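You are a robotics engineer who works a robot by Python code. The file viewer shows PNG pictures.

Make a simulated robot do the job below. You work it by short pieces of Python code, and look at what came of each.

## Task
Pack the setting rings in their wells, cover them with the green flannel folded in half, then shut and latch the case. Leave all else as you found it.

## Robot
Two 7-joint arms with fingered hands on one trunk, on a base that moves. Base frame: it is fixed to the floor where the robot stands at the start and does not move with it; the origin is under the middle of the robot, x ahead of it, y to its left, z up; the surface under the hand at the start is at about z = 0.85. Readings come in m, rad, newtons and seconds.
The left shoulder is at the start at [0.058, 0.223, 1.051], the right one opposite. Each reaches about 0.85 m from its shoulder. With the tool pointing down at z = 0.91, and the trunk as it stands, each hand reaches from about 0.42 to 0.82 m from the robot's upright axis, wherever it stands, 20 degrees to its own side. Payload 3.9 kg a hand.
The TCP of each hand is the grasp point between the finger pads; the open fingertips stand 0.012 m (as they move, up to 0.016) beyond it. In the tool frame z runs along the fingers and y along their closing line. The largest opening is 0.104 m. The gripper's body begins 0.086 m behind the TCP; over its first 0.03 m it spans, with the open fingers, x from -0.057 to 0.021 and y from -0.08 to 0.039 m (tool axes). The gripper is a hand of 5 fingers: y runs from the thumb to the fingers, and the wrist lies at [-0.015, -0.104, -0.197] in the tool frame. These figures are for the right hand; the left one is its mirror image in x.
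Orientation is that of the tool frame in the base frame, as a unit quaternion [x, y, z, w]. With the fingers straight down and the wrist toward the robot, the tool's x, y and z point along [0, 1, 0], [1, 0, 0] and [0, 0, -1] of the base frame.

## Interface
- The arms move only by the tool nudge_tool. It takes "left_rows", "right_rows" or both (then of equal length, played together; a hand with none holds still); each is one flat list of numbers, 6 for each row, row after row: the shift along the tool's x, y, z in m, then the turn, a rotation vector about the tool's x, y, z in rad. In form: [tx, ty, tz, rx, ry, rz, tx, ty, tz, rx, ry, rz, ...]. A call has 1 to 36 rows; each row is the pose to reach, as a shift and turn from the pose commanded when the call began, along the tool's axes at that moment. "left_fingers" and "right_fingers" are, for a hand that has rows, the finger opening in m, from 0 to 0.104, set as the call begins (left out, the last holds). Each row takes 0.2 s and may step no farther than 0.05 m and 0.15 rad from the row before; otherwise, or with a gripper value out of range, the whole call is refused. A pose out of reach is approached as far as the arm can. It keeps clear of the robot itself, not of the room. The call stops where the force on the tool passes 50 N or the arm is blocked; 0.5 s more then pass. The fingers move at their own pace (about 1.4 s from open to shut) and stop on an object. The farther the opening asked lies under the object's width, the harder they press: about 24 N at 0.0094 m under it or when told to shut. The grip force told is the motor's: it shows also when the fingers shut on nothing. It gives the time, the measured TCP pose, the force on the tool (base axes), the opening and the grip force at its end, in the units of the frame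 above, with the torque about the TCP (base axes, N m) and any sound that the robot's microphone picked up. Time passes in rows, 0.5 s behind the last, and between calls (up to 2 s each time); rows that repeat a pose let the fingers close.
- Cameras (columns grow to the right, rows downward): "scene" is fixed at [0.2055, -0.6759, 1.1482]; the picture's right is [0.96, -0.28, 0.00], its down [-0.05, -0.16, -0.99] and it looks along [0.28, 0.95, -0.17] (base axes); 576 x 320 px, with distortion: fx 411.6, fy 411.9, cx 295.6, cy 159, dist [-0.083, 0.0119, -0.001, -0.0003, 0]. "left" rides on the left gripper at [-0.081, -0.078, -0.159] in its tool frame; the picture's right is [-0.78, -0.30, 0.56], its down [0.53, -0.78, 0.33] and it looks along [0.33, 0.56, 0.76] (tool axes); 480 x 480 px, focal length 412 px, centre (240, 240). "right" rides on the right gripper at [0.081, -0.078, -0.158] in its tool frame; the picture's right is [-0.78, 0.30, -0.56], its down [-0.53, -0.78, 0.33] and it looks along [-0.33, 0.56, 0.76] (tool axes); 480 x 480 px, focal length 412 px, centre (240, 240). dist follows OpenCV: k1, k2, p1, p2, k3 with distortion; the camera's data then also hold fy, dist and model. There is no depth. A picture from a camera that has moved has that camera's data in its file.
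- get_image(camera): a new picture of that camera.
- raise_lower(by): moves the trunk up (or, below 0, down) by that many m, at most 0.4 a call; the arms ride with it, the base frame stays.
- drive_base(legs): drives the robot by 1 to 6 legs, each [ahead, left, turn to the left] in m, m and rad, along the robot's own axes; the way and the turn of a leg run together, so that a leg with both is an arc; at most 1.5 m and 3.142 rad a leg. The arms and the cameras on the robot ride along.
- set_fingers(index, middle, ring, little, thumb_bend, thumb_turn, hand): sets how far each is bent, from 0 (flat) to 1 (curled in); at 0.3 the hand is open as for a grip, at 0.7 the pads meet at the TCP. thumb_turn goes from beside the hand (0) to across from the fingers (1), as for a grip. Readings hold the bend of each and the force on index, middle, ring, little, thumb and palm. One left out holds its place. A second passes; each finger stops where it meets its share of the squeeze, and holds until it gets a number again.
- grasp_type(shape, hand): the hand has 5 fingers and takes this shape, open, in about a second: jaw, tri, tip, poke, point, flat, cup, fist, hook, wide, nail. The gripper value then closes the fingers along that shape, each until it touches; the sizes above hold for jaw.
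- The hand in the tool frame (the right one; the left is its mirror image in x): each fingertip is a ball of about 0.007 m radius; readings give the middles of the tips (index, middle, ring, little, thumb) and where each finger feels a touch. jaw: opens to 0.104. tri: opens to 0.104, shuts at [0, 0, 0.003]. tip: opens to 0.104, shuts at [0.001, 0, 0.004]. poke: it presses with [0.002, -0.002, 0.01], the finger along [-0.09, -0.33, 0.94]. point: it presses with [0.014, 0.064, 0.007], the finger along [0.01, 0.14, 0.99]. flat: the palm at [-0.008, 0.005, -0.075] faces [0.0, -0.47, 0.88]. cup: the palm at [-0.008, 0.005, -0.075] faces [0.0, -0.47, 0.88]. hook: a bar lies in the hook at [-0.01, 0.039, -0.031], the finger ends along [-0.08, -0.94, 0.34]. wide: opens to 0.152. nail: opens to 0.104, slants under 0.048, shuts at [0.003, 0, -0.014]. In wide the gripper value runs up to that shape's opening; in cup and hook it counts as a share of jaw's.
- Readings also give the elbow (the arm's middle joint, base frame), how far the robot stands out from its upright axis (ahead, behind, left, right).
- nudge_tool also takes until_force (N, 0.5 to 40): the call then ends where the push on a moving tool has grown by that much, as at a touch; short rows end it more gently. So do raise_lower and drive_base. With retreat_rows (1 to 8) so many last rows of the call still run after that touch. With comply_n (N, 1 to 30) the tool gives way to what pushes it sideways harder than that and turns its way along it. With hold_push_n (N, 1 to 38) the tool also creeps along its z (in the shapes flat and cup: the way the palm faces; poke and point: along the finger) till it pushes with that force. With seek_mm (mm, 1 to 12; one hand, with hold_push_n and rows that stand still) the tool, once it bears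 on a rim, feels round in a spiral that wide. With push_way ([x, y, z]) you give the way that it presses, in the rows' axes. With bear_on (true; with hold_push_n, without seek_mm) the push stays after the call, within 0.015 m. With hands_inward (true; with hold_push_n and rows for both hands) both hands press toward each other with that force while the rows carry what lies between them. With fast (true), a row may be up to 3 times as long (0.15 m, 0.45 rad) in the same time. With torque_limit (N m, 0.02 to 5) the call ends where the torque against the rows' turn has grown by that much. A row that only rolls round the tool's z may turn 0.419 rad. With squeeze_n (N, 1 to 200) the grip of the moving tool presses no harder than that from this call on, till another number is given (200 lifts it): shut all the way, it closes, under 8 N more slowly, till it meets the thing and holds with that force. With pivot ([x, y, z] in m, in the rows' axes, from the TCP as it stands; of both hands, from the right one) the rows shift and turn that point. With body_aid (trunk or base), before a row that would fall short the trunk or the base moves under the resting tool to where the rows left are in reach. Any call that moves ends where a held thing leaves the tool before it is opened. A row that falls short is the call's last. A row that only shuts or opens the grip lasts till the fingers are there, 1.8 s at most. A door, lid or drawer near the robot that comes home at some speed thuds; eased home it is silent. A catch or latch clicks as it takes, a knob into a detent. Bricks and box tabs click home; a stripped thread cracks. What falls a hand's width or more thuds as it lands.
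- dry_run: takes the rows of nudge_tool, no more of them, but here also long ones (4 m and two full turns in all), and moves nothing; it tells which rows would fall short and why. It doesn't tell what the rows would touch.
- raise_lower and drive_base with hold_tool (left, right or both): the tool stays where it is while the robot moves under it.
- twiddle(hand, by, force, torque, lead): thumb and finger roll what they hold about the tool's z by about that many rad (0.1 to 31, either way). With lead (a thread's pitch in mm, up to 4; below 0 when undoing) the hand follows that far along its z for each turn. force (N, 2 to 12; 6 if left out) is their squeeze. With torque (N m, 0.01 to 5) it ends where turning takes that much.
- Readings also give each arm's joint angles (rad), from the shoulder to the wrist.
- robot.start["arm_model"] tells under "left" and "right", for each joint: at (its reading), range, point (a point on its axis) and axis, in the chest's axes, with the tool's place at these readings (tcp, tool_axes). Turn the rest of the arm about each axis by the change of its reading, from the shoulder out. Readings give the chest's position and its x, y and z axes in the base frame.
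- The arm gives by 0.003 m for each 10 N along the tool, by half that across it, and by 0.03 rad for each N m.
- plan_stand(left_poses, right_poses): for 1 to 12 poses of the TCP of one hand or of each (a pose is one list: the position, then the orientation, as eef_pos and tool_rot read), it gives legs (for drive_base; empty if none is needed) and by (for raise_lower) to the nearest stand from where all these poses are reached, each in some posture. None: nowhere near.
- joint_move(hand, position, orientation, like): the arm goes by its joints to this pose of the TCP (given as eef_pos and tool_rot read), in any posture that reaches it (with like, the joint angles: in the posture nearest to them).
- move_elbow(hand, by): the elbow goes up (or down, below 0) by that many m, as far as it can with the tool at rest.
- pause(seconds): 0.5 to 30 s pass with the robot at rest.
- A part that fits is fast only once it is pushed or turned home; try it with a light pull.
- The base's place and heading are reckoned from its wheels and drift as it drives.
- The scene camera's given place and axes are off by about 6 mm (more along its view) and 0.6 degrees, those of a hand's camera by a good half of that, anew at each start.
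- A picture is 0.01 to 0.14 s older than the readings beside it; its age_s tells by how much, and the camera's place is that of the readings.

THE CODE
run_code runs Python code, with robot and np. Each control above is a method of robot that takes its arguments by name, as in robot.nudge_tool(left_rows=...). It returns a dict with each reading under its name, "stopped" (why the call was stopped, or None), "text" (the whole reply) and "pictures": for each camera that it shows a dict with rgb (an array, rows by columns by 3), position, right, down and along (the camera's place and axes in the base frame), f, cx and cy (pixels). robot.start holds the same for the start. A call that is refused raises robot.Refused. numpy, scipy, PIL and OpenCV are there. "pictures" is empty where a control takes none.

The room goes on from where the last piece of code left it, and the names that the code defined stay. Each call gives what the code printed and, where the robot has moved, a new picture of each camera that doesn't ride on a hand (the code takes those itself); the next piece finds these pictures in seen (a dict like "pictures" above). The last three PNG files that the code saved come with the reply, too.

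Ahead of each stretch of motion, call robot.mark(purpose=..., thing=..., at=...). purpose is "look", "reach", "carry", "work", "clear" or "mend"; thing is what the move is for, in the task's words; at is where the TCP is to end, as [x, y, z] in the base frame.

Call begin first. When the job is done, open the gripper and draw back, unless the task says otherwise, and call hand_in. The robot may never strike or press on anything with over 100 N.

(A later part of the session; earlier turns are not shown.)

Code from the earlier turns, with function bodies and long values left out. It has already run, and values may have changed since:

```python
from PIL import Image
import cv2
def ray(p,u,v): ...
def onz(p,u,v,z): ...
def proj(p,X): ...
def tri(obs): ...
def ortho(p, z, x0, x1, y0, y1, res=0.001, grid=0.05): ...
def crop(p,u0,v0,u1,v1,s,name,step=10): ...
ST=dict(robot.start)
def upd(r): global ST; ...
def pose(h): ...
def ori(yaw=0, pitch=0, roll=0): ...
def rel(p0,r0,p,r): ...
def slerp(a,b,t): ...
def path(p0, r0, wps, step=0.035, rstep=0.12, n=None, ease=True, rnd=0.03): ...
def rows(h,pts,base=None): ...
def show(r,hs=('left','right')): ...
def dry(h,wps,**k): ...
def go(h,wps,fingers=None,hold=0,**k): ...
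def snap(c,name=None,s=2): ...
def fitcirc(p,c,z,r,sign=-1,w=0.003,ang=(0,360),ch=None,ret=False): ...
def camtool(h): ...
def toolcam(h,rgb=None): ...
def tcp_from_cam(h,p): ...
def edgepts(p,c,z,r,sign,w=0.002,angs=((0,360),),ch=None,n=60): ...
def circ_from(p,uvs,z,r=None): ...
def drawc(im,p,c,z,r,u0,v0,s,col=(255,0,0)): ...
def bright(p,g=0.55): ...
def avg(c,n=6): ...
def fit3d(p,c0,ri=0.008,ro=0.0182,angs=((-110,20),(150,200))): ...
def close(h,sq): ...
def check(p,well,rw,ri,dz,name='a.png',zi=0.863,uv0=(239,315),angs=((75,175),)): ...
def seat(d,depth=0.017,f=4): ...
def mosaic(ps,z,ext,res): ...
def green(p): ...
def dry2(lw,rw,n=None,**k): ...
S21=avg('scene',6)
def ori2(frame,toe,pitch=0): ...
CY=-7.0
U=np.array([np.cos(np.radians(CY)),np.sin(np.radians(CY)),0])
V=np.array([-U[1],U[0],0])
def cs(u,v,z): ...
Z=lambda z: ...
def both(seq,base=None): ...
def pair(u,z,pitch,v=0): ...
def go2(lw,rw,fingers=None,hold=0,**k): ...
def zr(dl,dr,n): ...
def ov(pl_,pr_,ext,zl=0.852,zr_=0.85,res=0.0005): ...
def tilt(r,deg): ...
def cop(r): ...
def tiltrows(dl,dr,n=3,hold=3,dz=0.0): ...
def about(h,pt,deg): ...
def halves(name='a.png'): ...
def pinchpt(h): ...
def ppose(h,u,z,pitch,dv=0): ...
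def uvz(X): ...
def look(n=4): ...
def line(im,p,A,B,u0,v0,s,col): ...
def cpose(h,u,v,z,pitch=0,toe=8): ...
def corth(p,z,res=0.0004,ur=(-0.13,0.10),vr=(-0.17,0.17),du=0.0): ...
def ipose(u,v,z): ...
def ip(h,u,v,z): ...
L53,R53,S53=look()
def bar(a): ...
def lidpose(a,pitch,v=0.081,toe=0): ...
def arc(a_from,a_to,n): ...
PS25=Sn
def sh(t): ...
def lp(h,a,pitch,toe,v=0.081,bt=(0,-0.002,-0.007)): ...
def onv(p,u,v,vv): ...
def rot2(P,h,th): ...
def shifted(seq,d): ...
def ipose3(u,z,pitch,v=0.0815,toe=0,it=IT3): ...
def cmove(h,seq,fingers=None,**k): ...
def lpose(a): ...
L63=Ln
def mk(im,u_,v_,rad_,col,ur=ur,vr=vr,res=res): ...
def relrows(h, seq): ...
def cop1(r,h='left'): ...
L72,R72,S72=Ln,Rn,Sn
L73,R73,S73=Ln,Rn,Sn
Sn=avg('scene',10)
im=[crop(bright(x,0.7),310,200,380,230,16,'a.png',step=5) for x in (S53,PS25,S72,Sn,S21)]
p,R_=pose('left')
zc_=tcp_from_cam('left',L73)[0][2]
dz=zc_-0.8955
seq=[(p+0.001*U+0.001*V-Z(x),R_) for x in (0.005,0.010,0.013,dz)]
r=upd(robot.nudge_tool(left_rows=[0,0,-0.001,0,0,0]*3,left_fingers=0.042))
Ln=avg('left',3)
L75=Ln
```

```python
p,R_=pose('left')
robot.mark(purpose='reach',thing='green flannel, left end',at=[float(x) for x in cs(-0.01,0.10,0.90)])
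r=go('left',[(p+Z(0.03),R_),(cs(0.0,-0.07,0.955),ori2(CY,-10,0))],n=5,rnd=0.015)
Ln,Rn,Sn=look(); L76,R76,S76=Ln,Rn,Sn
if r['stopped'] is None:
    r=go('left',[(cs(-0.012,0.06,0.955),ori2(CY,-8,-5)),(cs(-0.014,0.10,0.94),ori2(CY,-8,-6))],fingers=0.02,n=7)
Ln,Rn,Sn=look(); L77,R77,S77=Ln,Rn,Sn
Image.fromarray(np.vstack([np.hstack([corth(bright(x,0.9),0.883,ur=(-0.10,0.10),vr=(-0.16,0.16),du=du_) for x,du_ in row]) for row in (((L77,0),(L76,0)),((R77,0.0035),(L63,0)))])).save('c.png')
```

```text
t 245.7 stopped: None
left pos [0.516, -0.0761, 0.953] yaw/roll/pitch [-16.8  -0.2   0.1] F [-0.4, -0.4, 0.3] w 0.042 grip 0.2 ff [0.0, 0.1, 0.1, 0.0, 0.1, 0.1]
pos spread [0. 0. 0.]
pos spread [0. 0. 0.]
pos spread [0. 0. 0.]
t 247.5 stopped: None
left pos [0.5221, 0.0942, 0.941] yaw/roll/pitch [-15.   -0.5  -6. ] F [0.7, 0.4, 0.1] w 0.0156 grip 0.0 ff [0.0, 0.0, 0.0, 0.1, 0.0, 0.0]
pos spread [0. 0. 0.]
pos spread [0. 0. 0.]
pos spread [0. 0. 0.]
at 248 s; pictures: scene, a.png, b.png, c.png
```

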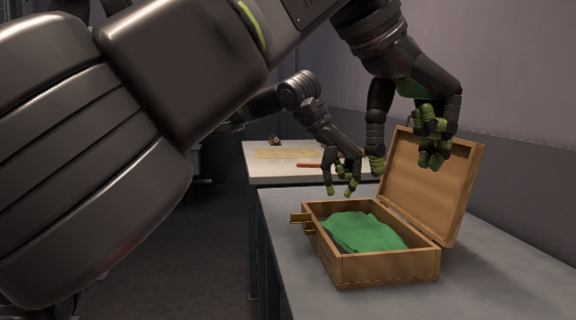

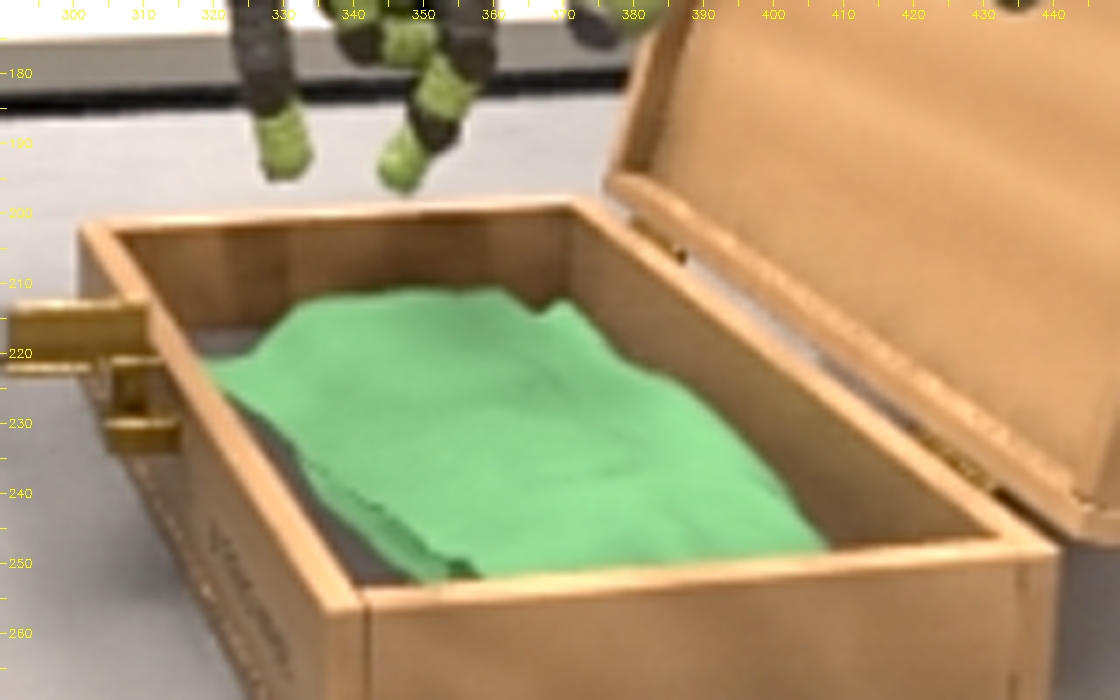

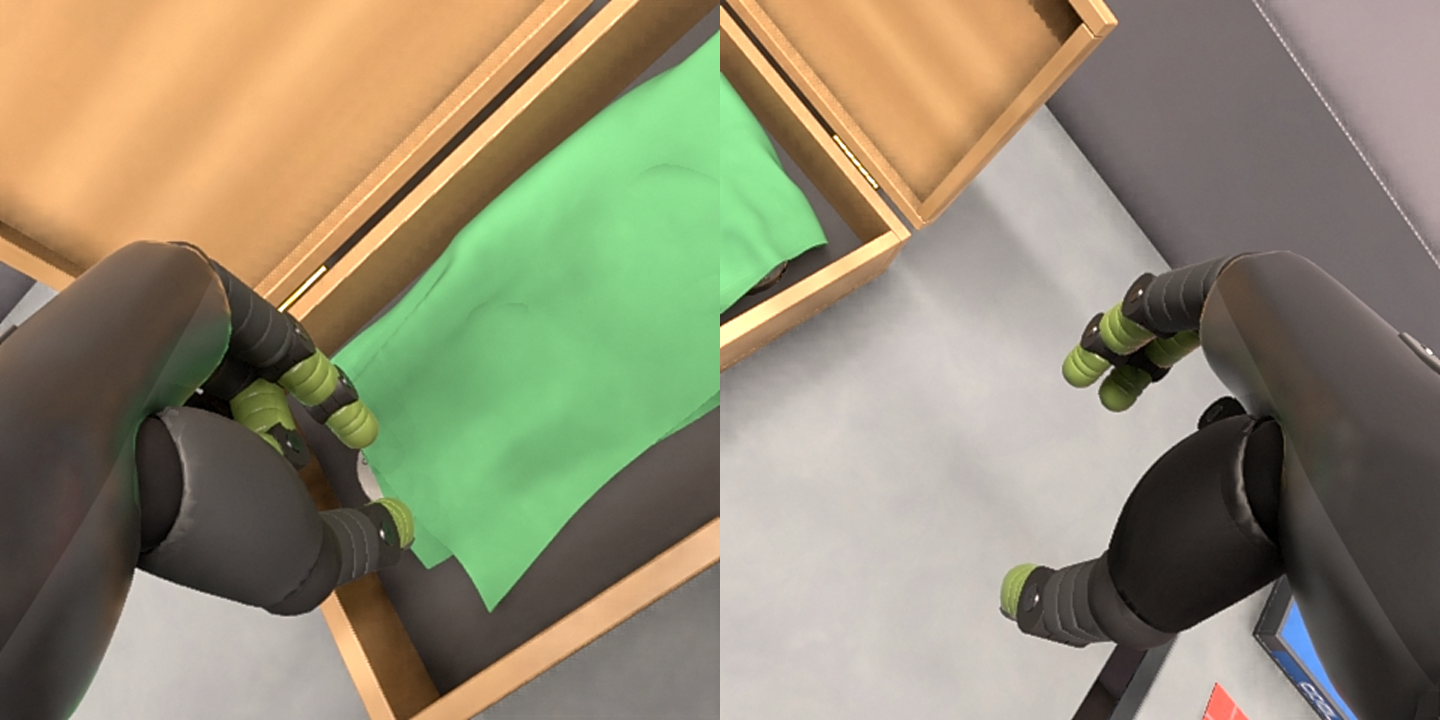

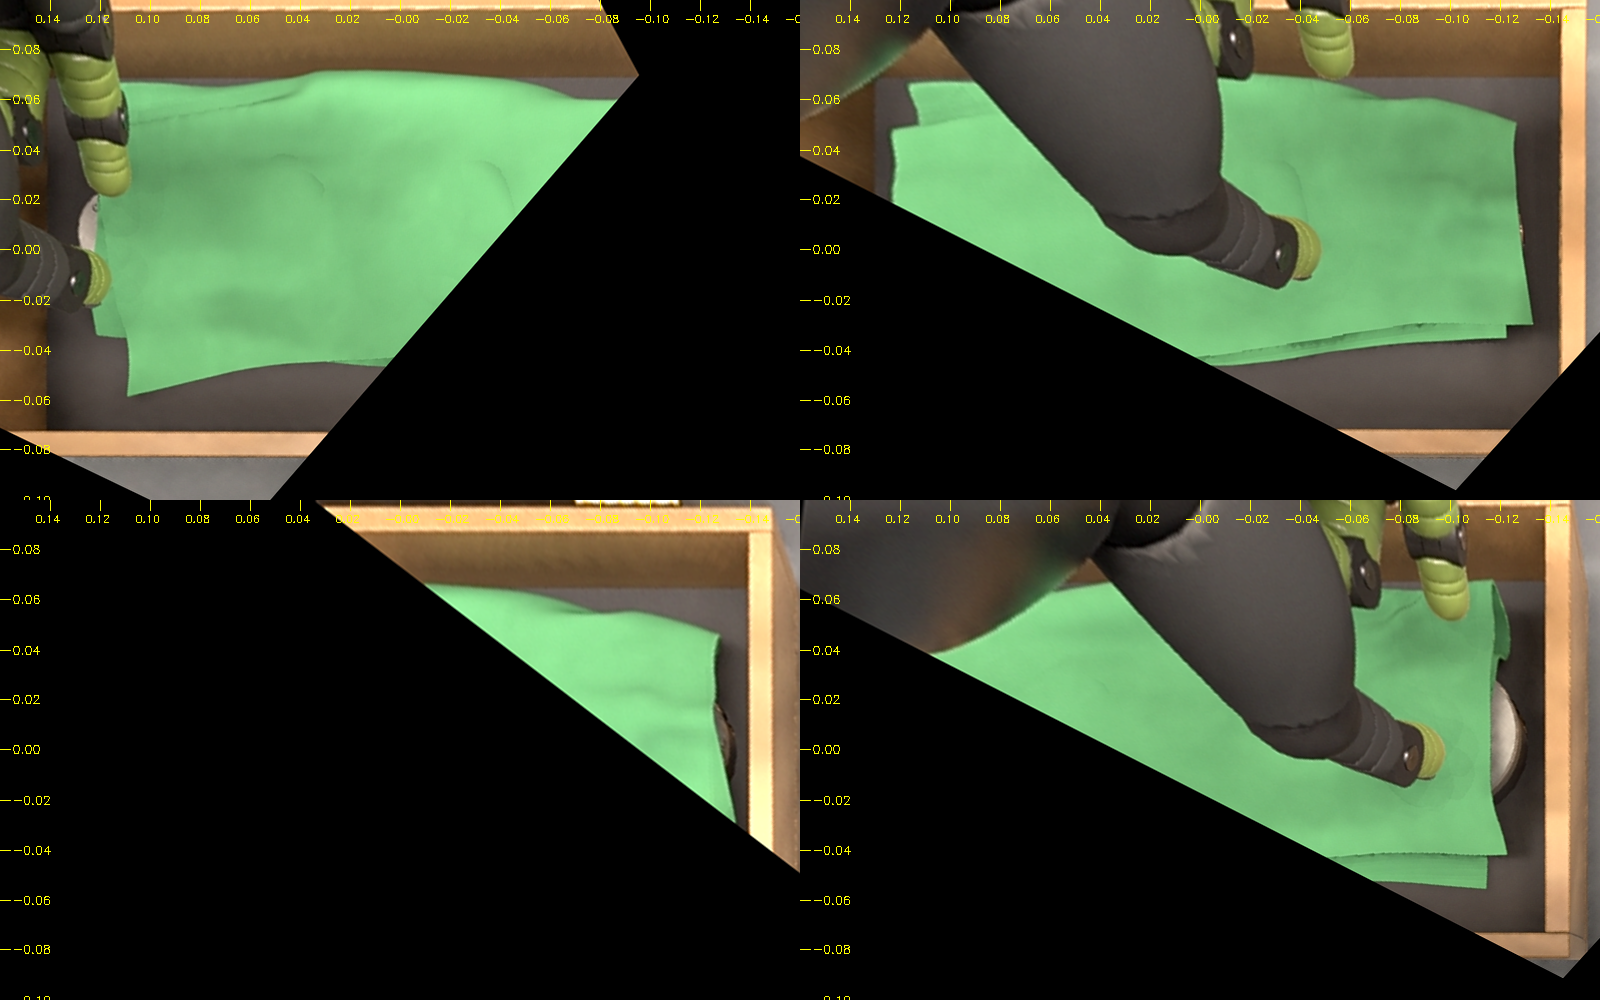

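```python
t,tr=tcp_from_cam('left',L77); it=t+tr.apply(ST['left_fingertips'][0]); print(uvz(it))
d=cs(-0.007,0.105,it[2])-it
p,R_=pose('left')
robot.mark(purpose='work',thing='green flannel, draw over ring 16',at=[float(x) for x in p+d+0.005*V-Z(0.04)])
r=upd(robot.nudge_tool(left_rows=rows('left',[(p+d*0.7-Z(0.011),R_),(p+d-Z(0.024),R_),(p+d-Z(0.033),R_)]))); show(r,('left',))
r=upd(robot.nudge_tool(left_rows=rows('left',[(p-Z(x),R_) for x in np.arange(0.002,0.0161,0.002)],base=(p,R_)),until_force=2.5)); show(r,('left',))
if r['stopped']:
    p,R_=pose('left')
    r=upd(robot.nudge_tool(left_rows=rows('left',[(p+x*V,R_) for x in (0.002,0.004,0.0055)]),hold_push_n=2.5)); show(r,('left',))
Ln,Rn,Sn=look(); L78,R78,S78=Ln,Rn,Sn
Image.fromarray(np.hstack([corth(bright(x,0.9),0.883,ur=(-0.10,0.10),vr=(-0.16,0.16),du=du_) for x,du_ in ((L78,0),(R78,0.0035))])).save('c.png')
```

```text
[0.0035 0.0951 0.9345]
t 248.6 stopped: None
left pos [0.5131, 0.1082, 0.9062] yaw/roll/pitch [-14.9  -0.5  -6.2] F [-0.2, -0.4, -0.6] w 0.017 grip 0.0 ff [0.0, 0.0, 0.0, 0.0, 0.1, 0.1]
t 250.6 stopped: stopped in row 8 (left hand): the force on the tool changed by as much as was asked; the commanded pose now lies on the row's line, as far along as the tool got
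left pos [0.5123, 0.1065, 0.8989] yaw/roll/pitch [-14.9  -0.5  -6.2] F [-1.2, 0.0, 1.1] w 0.0186 grip 0.1 ff [0.0, 0.1, 0.0, 0.1, 0.0, 0.1]
t 251.7 stopped: None
left pos [0.5134, 0.1107, 0.8993] yaw/roll/pitch [-15.   -0.5  -6. ] F [-0.6, -1.2, 2.8] w 0.019 grip 0.1 ff [0.0, 0.0, 0.0, 0.0, 0.1, 0.0]
pos spread [0. 0. 0.]
pos spread [0. 0. 0.]
pos spread [0. 0. 0.]
at 252 s; pictures: scene, a.png, b.png, c.png
```

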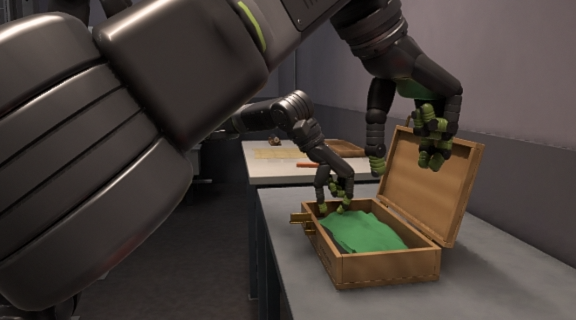

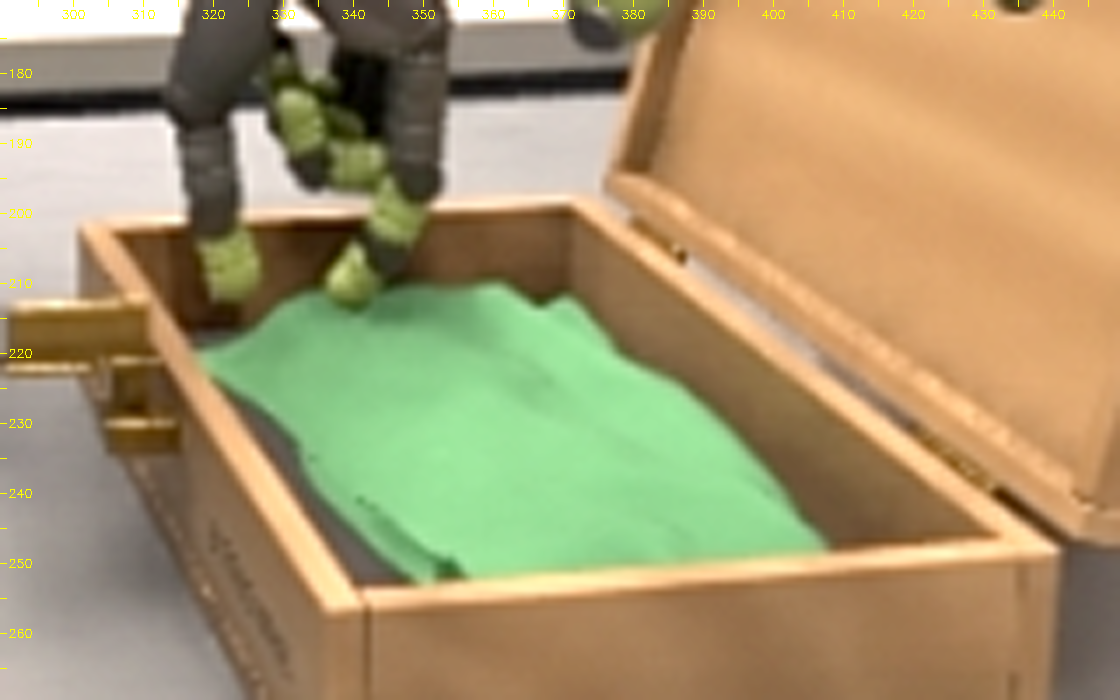

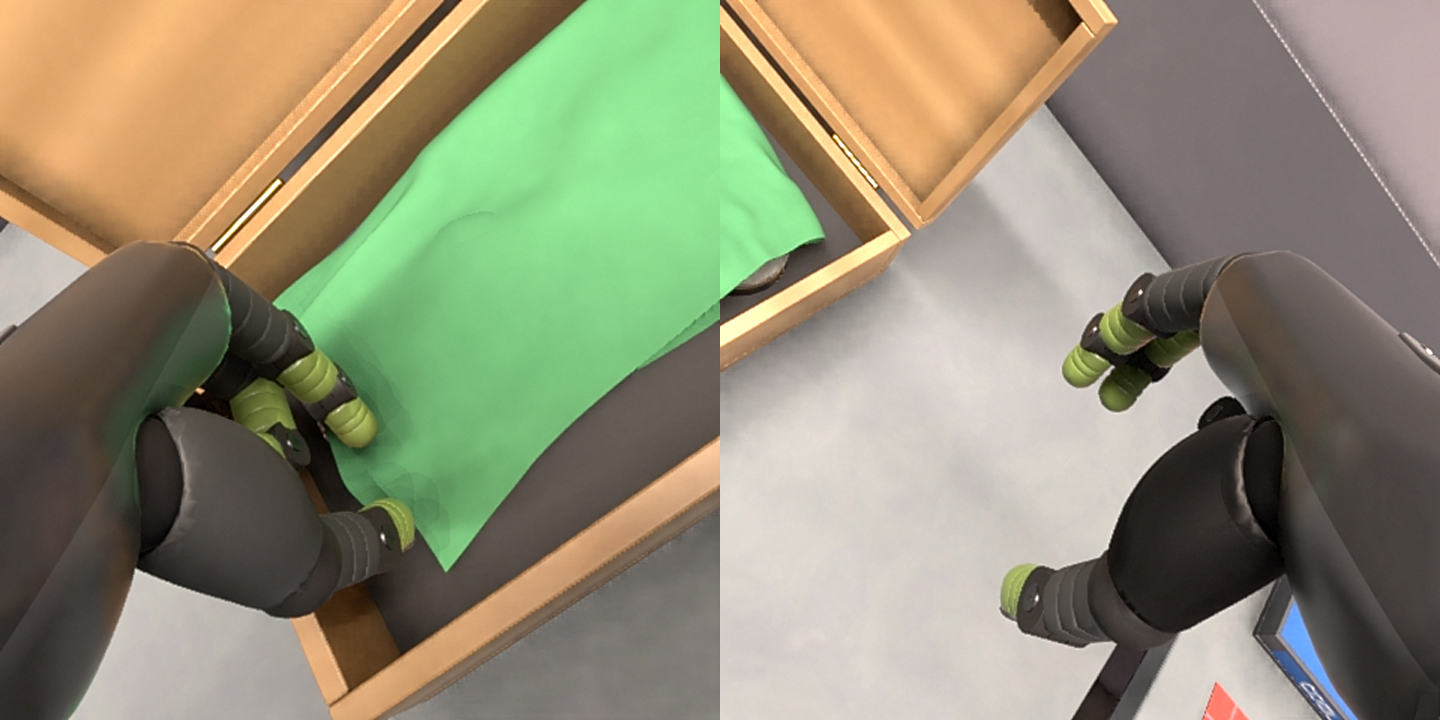

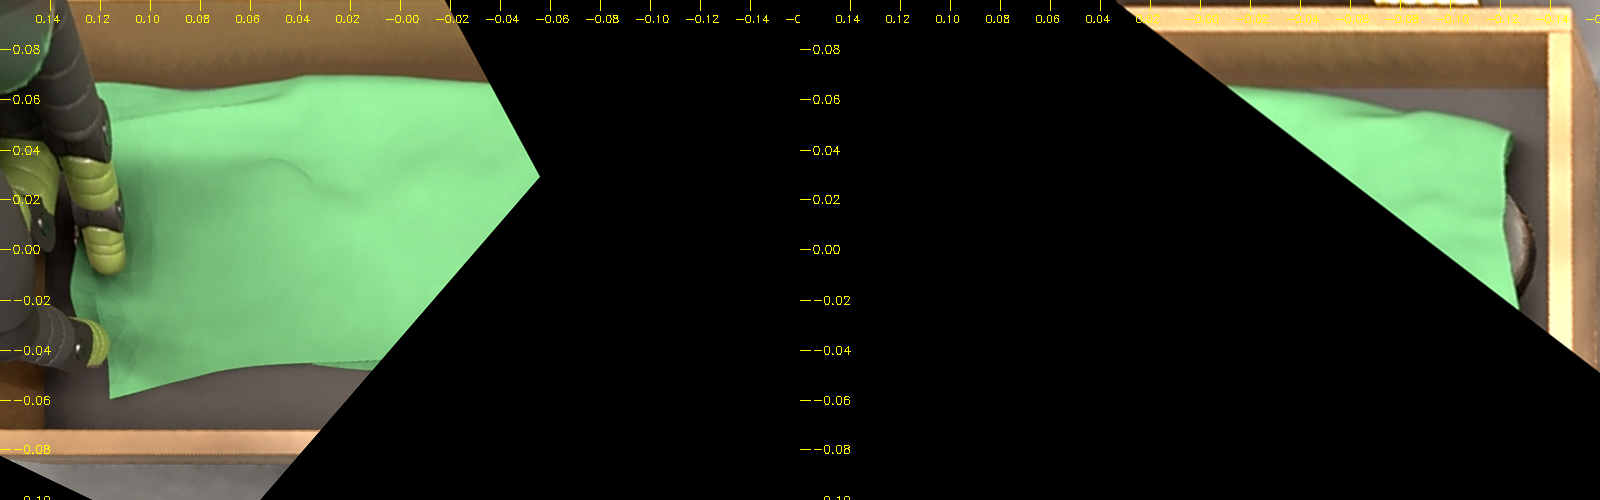

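```python
p,R_=pose('left')
robot.mark(purpose='reach',thing='case lid handle',at=[float(x) for x in cs(0.141,0.081,1.084)])
r=go('left',[(p+Z(0.04),R_),(cs(-0.005,0.09,1.06),ori2(CY,-5,0))],n=7,rnd=0.02)
Ln,Rn,Sn=look(); L79,R79,S79=Ln,Rn,Sn
Image.fromarray(corth(bright(L79,0.9),0.880,res=0.00025,ur=(-0.10,0.10),vr=(-0.16,0.16))).save('c.png')
```

```text
t 253.6 stopped: None
left pos [0.5298, 0.0837, 1.0604] yaw/roll/pitch [-11.9  -0.1  -0.5] F [-0.4, 0.5, 0.5] w 0.0185 grip 0.1 ff [0.0, 0.0, 0.0, 0.1, 0.0, 0.1]
pos spread [0. 0. 0.]
pos spread [0. 0. 0.]
pos spread [0. 0. 0.]
at 254 s; pictures: scene, a.png, b.png, c.png
```

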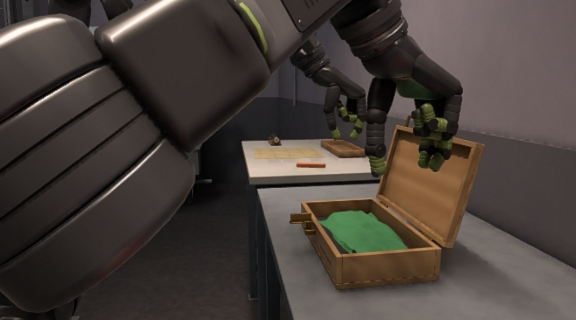

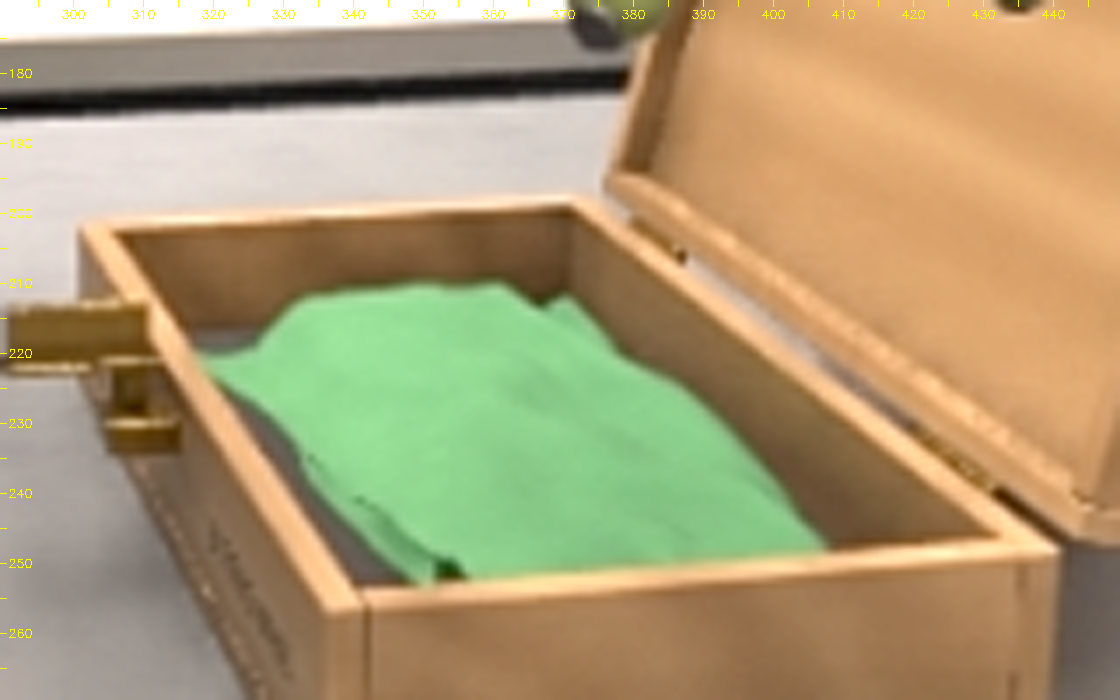

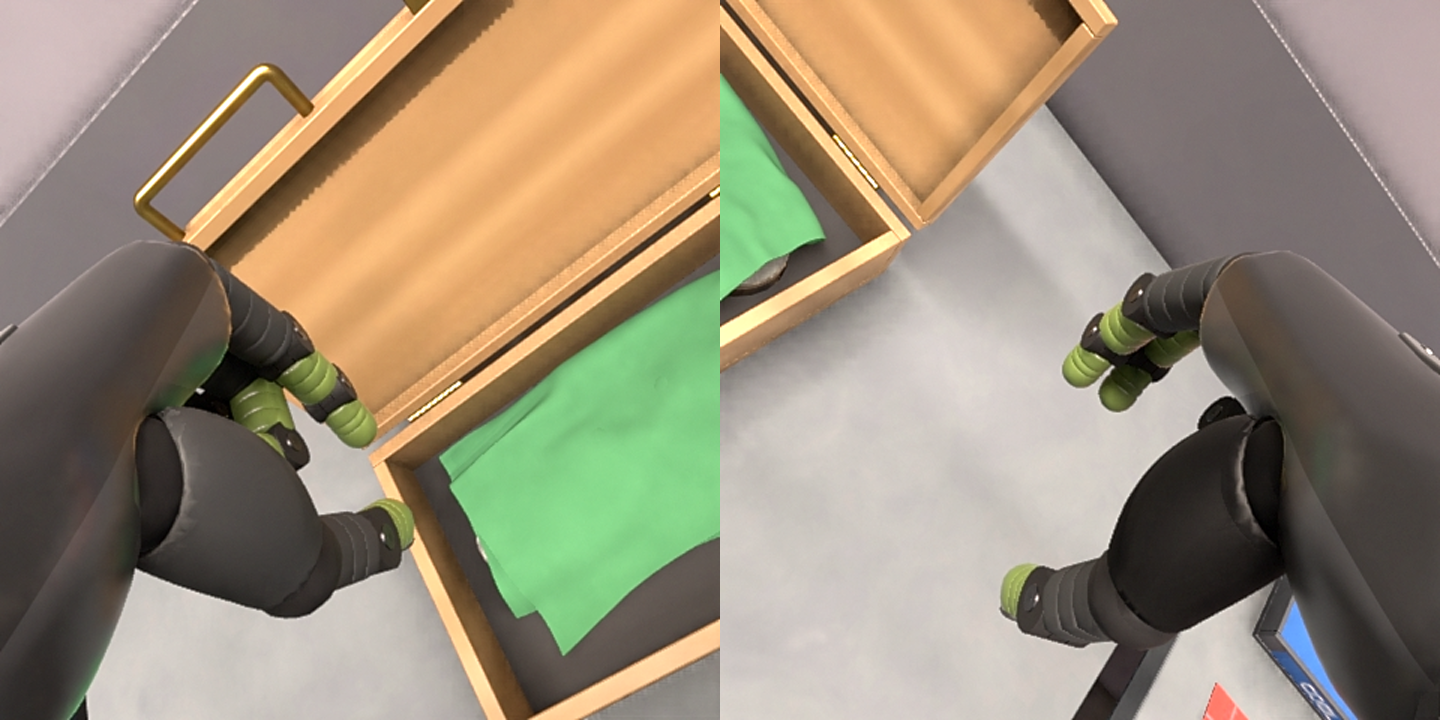

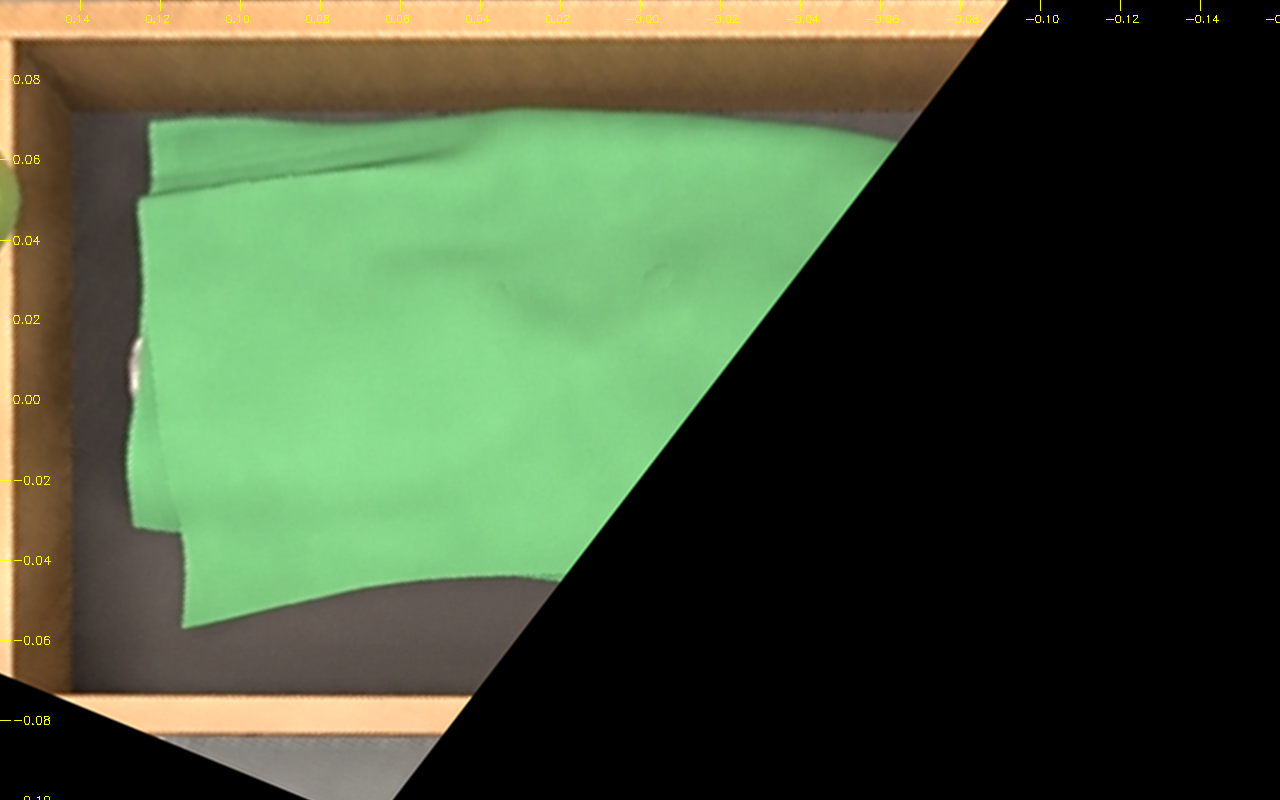

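```python
def pix(P_,u_,v_,z_): return proj(P_,np.array([cs(u_,v_,z_)]))[0]
for nm,a75,q in (('fold corner',(251,238),(0.0505,-0.1265)),('top corner',(344,347),(-0.030,-0.133)),('bottom corner',(334.5,372),(-0.0355,-0.1225))):
    X=tri([(L75,*a75),(L76,*pix(L76,*q,0.883))]); print(nm,uvz(X[0]),X[1])
X=tri([(L75,251,238),(R77,71.3,162)]); print('fold corner LR',uvz(X[0]),X[1])
for nm,q78,q79 in (('left top',(-0.0595,0.116),(-0.057,0.1143)),):
    X=tri([(L78,*pix(L78,*q78,0.883)),(L79,*pix(L79,*q79,0.880))]); print(nm,uvz(X[0]),X[1])
Rn=avg('right',6)
im1=crop(bright(Rn,0.9),0,100,110,220,8,'a.png',step=10); im2=crop(bright(L76,0.9),270,230,430,430,5,'a.png',step=10)
H=max(im1.shape[0],im2.shape[0]); pad=lambda x:np.pad(x,((0,H-x.shape[0]),(0,0),(0,0)))
Image.fromarray(np.hstack([pad(im1),pad(im2)])).save('a.png')
crop(bright(L79,0.9),280,280,420,450,6,'b.png',step=10)
```

```text
fold corner [ 0.0461 -0.1263  0.8889] [0.0008, 0.0008]
top corner [-0.031  -0.1333  0.8887] [0.0005, 0.0005]
bottom corner [-0.0352 -0.1228  0.8841] [0.0006, 0.0006]
fold corner LR [ 0.0506 -0.1258  0.8815] [0.0018, 0.0018]
left top [-0.0583  0.115   0.8822] [0.0017, 0.0017]
pos spread [0. 0. 0.]
at 254 s; pictures: a.png, b.png
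```

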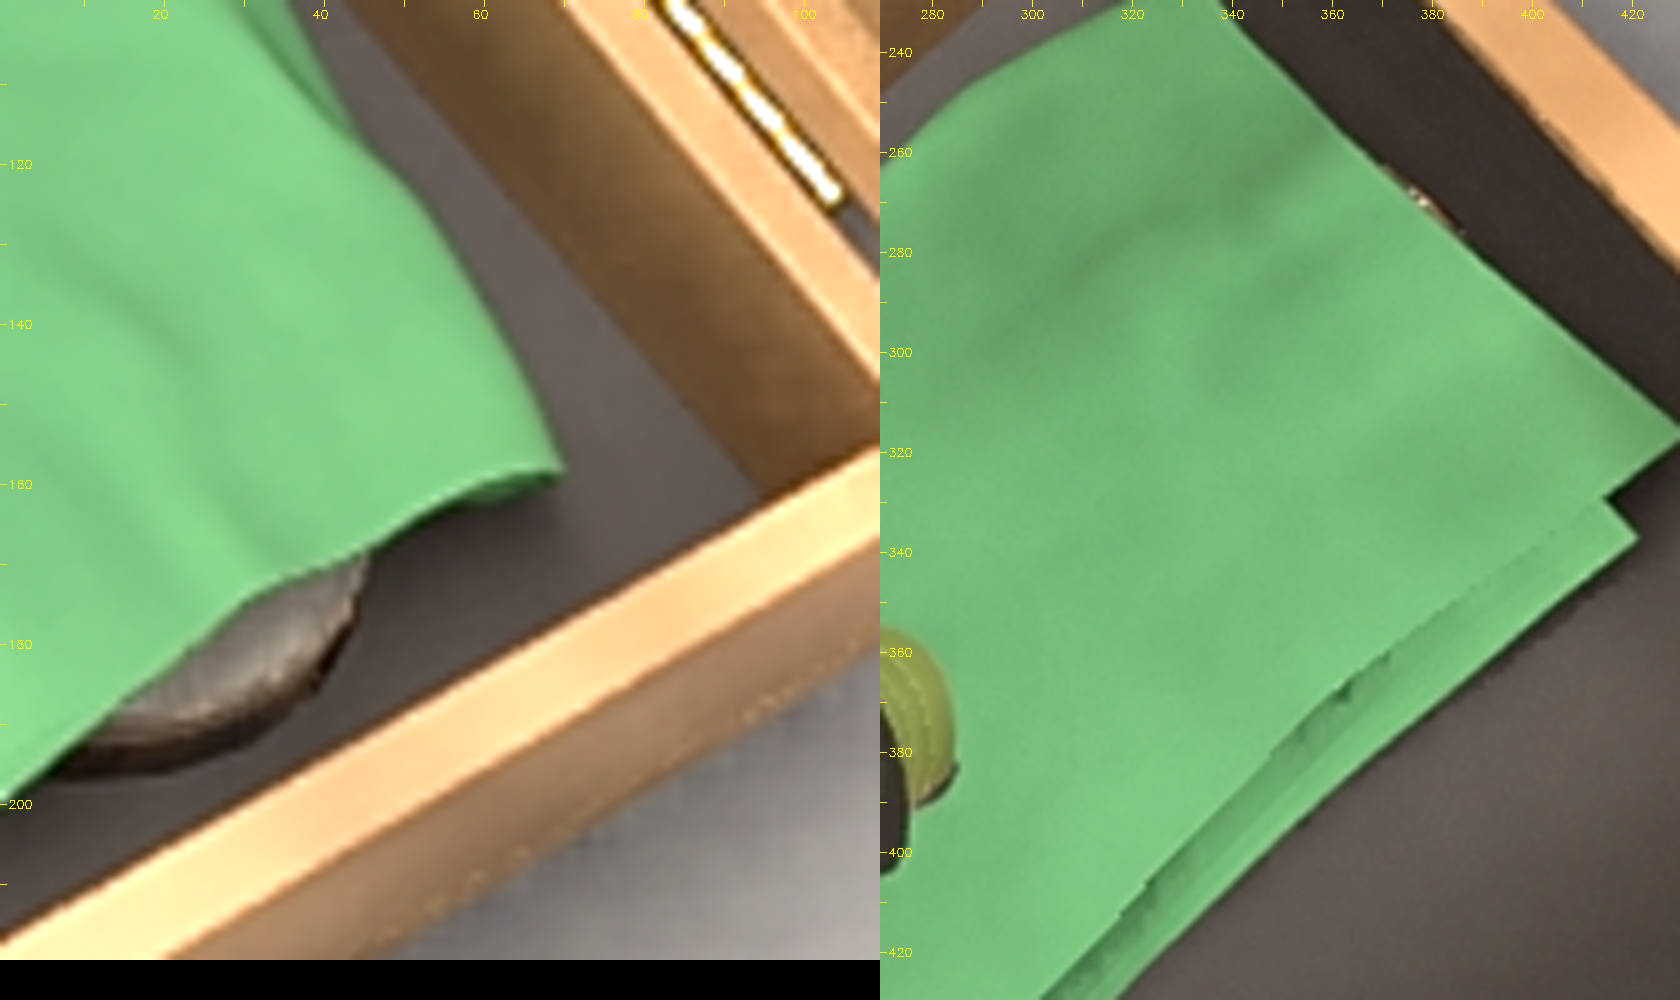

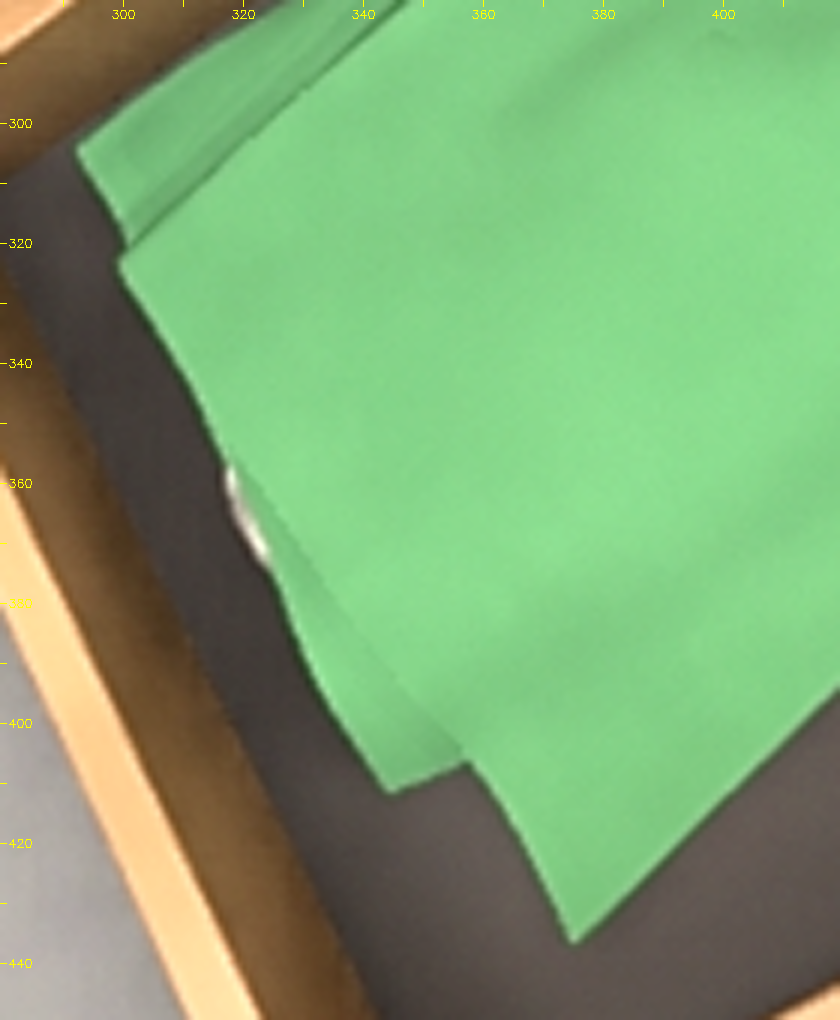

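```python
ITL=np.array([0,0.0445,0.004]); RC=ori(CY-10,-10,8)
def ipl(u_,v_,z_): return (cs(u_,v_,z_)-RC.apply(ITL),RC)
wp=[ipl(-0.02,0.118,0.95),ipl(-0.024,0.122,0.905)]
print(sh(dry('left',wp+[ipl(-0.025,0.123,0.877),ipl(-0.046,0.121,0.877)])))
robot.mark(purpose='mend',thing='green flannel, line up its left corners',at=[float(x) for x in ipl(-0.045,0.121,0.878)[0]])
r=go('left',wp,fingers=0.075,n=7,rnd=0.02)
Ln=avg('left',3); L80=Ln; t,tr=tcp_from_cam('left',Ln); it=t+tr.apply(ST['left_fingertips'][0]); print(uvz(it),[uvz(t+tr.apply(x)) for x in ST['left_fingertips'][1:]])
res=0.0002; ur=(-0.10,0.05); vr=(0.03,0.17)
ims=[]
for z_ in (0.873,0.882):
    im=corth(bright(Ln,0.9),z_,res=res,ur=ur,vr=vr); q=uvz(it); mk(im,q[0],q[1],0.007,(255,0,0),ur,vr,res); ims.append(im)
Image.fromarray(np.hstack(ims)).save('a.png')
crop(bright(Ln),140,180,380,420,4,'b.png',step=10)
```

```text
every row is in reach
t 255.4 stopped: None
left pos [0.4745, 0.1286, 0.9128] yaw/roll/pitch [-16.9   8.1  -9.5] F [0.1, -0.4, 0.1] w 0.0781 grip 0.1 ff [0.1, 0.1, 0.2, 0.1, 0.1, 0.0]
pos spread [0. 0. 0.]
[-0.0224  0.121   0.901 ] [array([-0.0606,  0.1284,  0.9598]), array([-0.0606,  0.1436,  0.9696]), array([-0.0585,  0.1535,  0.9791]), array([-0.1113,  0.1343,  0.9165])]
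at 255 s; pictures: scene, a.png, b.png
```

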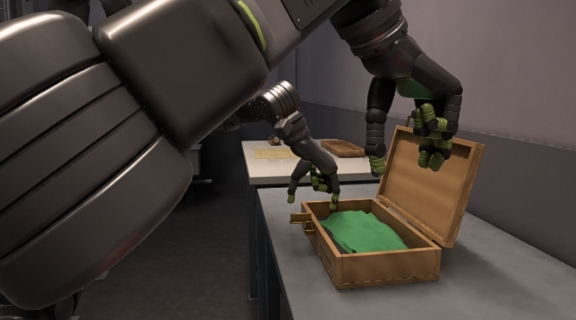

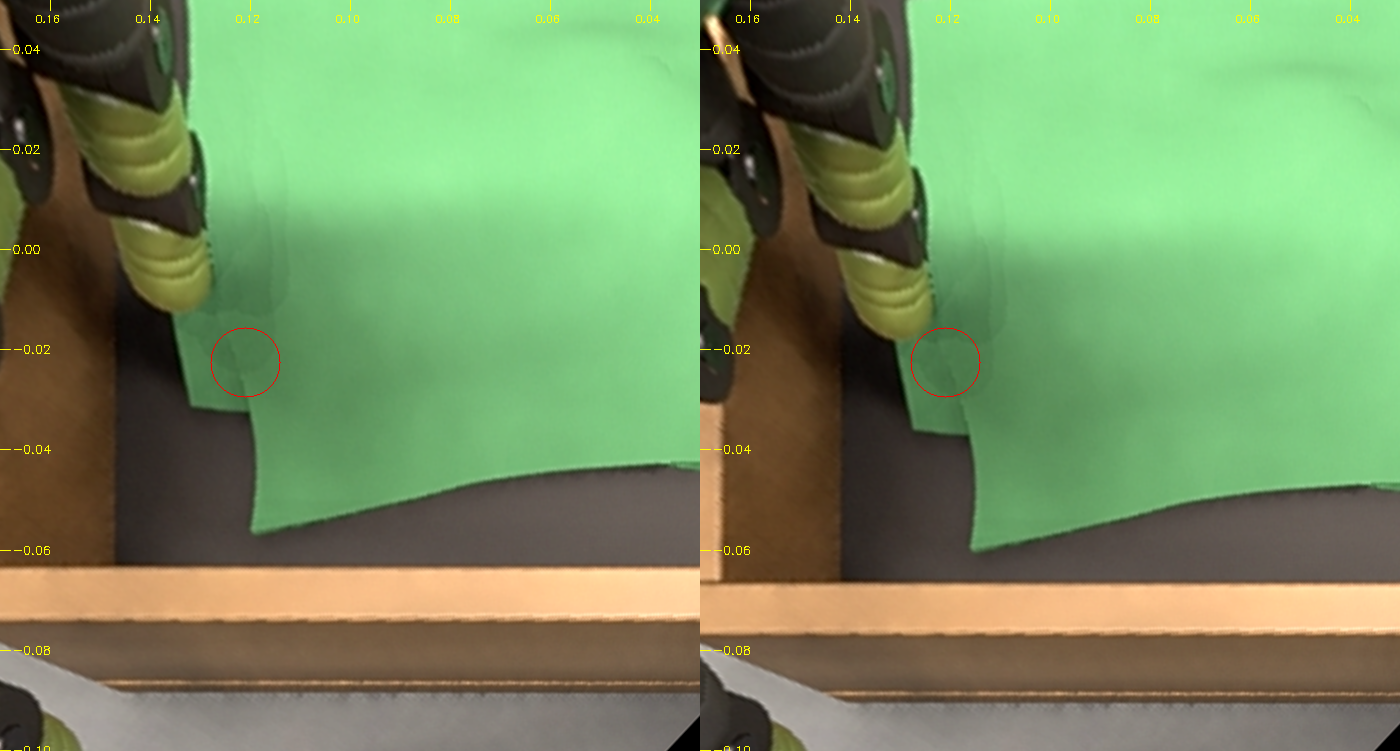

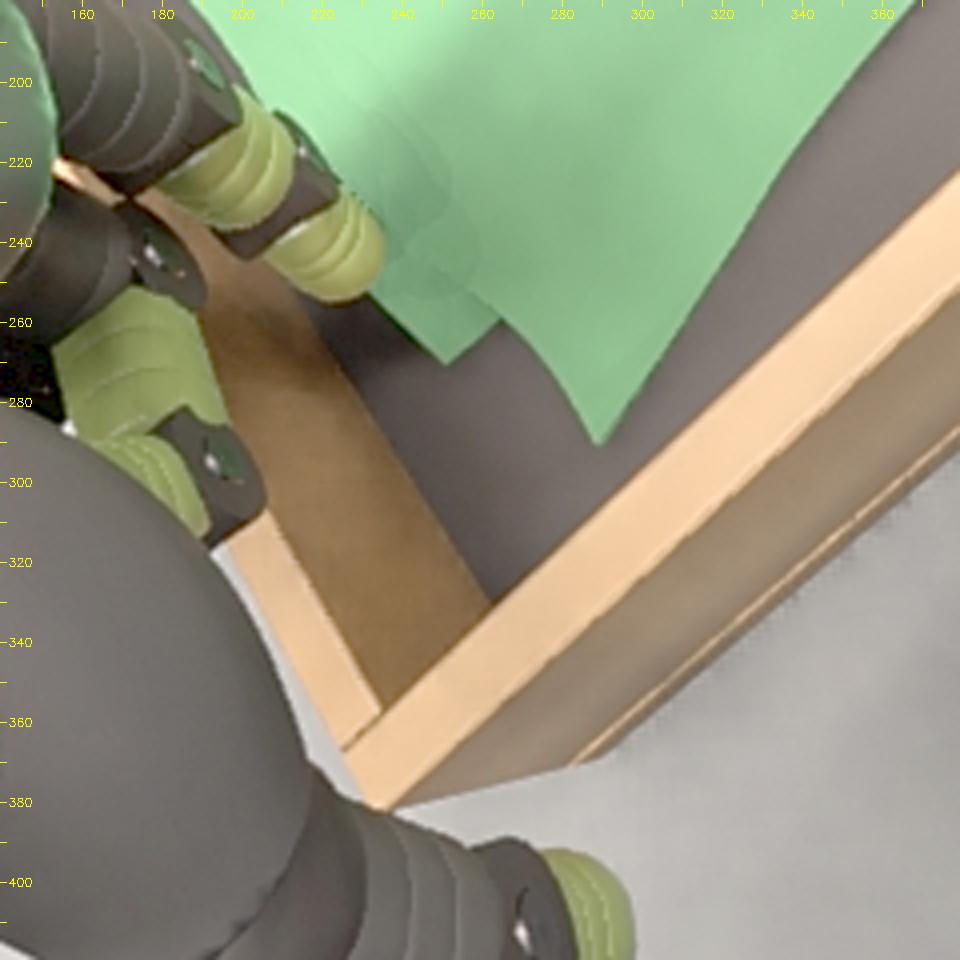

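```python
p,R_=pose('left'); d=-0.0015*U+0.006*V
seq=[(p+d*0.8-Z(0.005),R_),(p+d-Z(0.011),R_)]+[(p+d-Z(x),R_) for x in np.arange(0.015,0.031,0.0025)]
r=upd(robot.nudge_tool(left_rows=rows('left',seq),until_force=2.5)); show(r,('left',)); cop1(r)
Ln=avg('left',2); t,tr=tcp_from_cam('left',Ln); it=t+tr.apply(ST['left_fingertips'][0]); print(uvz(it))
if r['stopped'] and it[2]<0.882 and max(r['left_finger forces'][1:])<0.8:
    p,R_=pose('left'); d=-0.021*U-0.003*V
    robot.mark(purpose='work',thing='green flannel, line up its left corners',at=[float(x) for x in p+d])
    r=upd(robot.nudge_tool(left_rows=rows('left',[(p+d*k,R_) for k in (0.15,0.38,0.62,0.85,1.0)]),hold_push_n=2.5,push_way=[float(x) for x in R_.inv().apply([0,0,-1])])); show(r,('left',))
Ln=avg('left',3); L81=Ln; t,tr=tcp_from_cam('left',Ln); it=t+tr.apply(ST['left_fingertips'][0]); print(uvz(it))
ur=(-0.10,0.09)
Image.fromarray(np.hstack([corth(bright(x,0.9),0.874,res=res,ur=ur,vr=vr) for x in (L80,Ln)])).save('a.png')
Image.fromarray(cv2.resize(bright(Ln,0.9)['rgb'],None,fx=2,fy=2,interpolation=cv2.INTER_CUBIC)).save('b.png')
```

```text
t 257.9 stopped: stopped in row 9 (left hand): the force on the tool changed by as much as was asked; the commanded pose now lies on the row's line, as far along as the tool got
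left pos [0.4731, 0.132, 0.8893] yaw/roll/pitch [-16.8   8.   -9.4] F [0.2, 0.1, 0.7] w 0.0779 grip 0.0 ff [0.0, 0.0, 0.1, 0.0, 0.1, 0.0]
F tool [ 0.2494  0.0505 -0.6894] M tool [-0.0629 -0.0072  0.0434] centre of push y 0.0913 tips [-0.0001, 0.0441, 0.0038] [-0.0003, -0.0467, 0.0035]
pos spread [0. 0. 0.]
[-0.0248  0.1256  0.8781]
t 259.5 stopped: None
left pos [0.4526, 0.1331, 0.8892] yaw/roll/pitch [-16.7   7.9  -9.3] F [-0.5, 0.8, 3.4] w 0.0777 grip 0.2 ff [0.6, 0.0, 0.1, 0.0, 0.1, 0.1]
left_touch [[-0.0022, 0.0495, 0.0108], None, None, None, None]
pos spread [0. 0. 0.]
[-0.0428  0.123   0.8788]
at 259 s; pictures: scene, a.png, b.png
```

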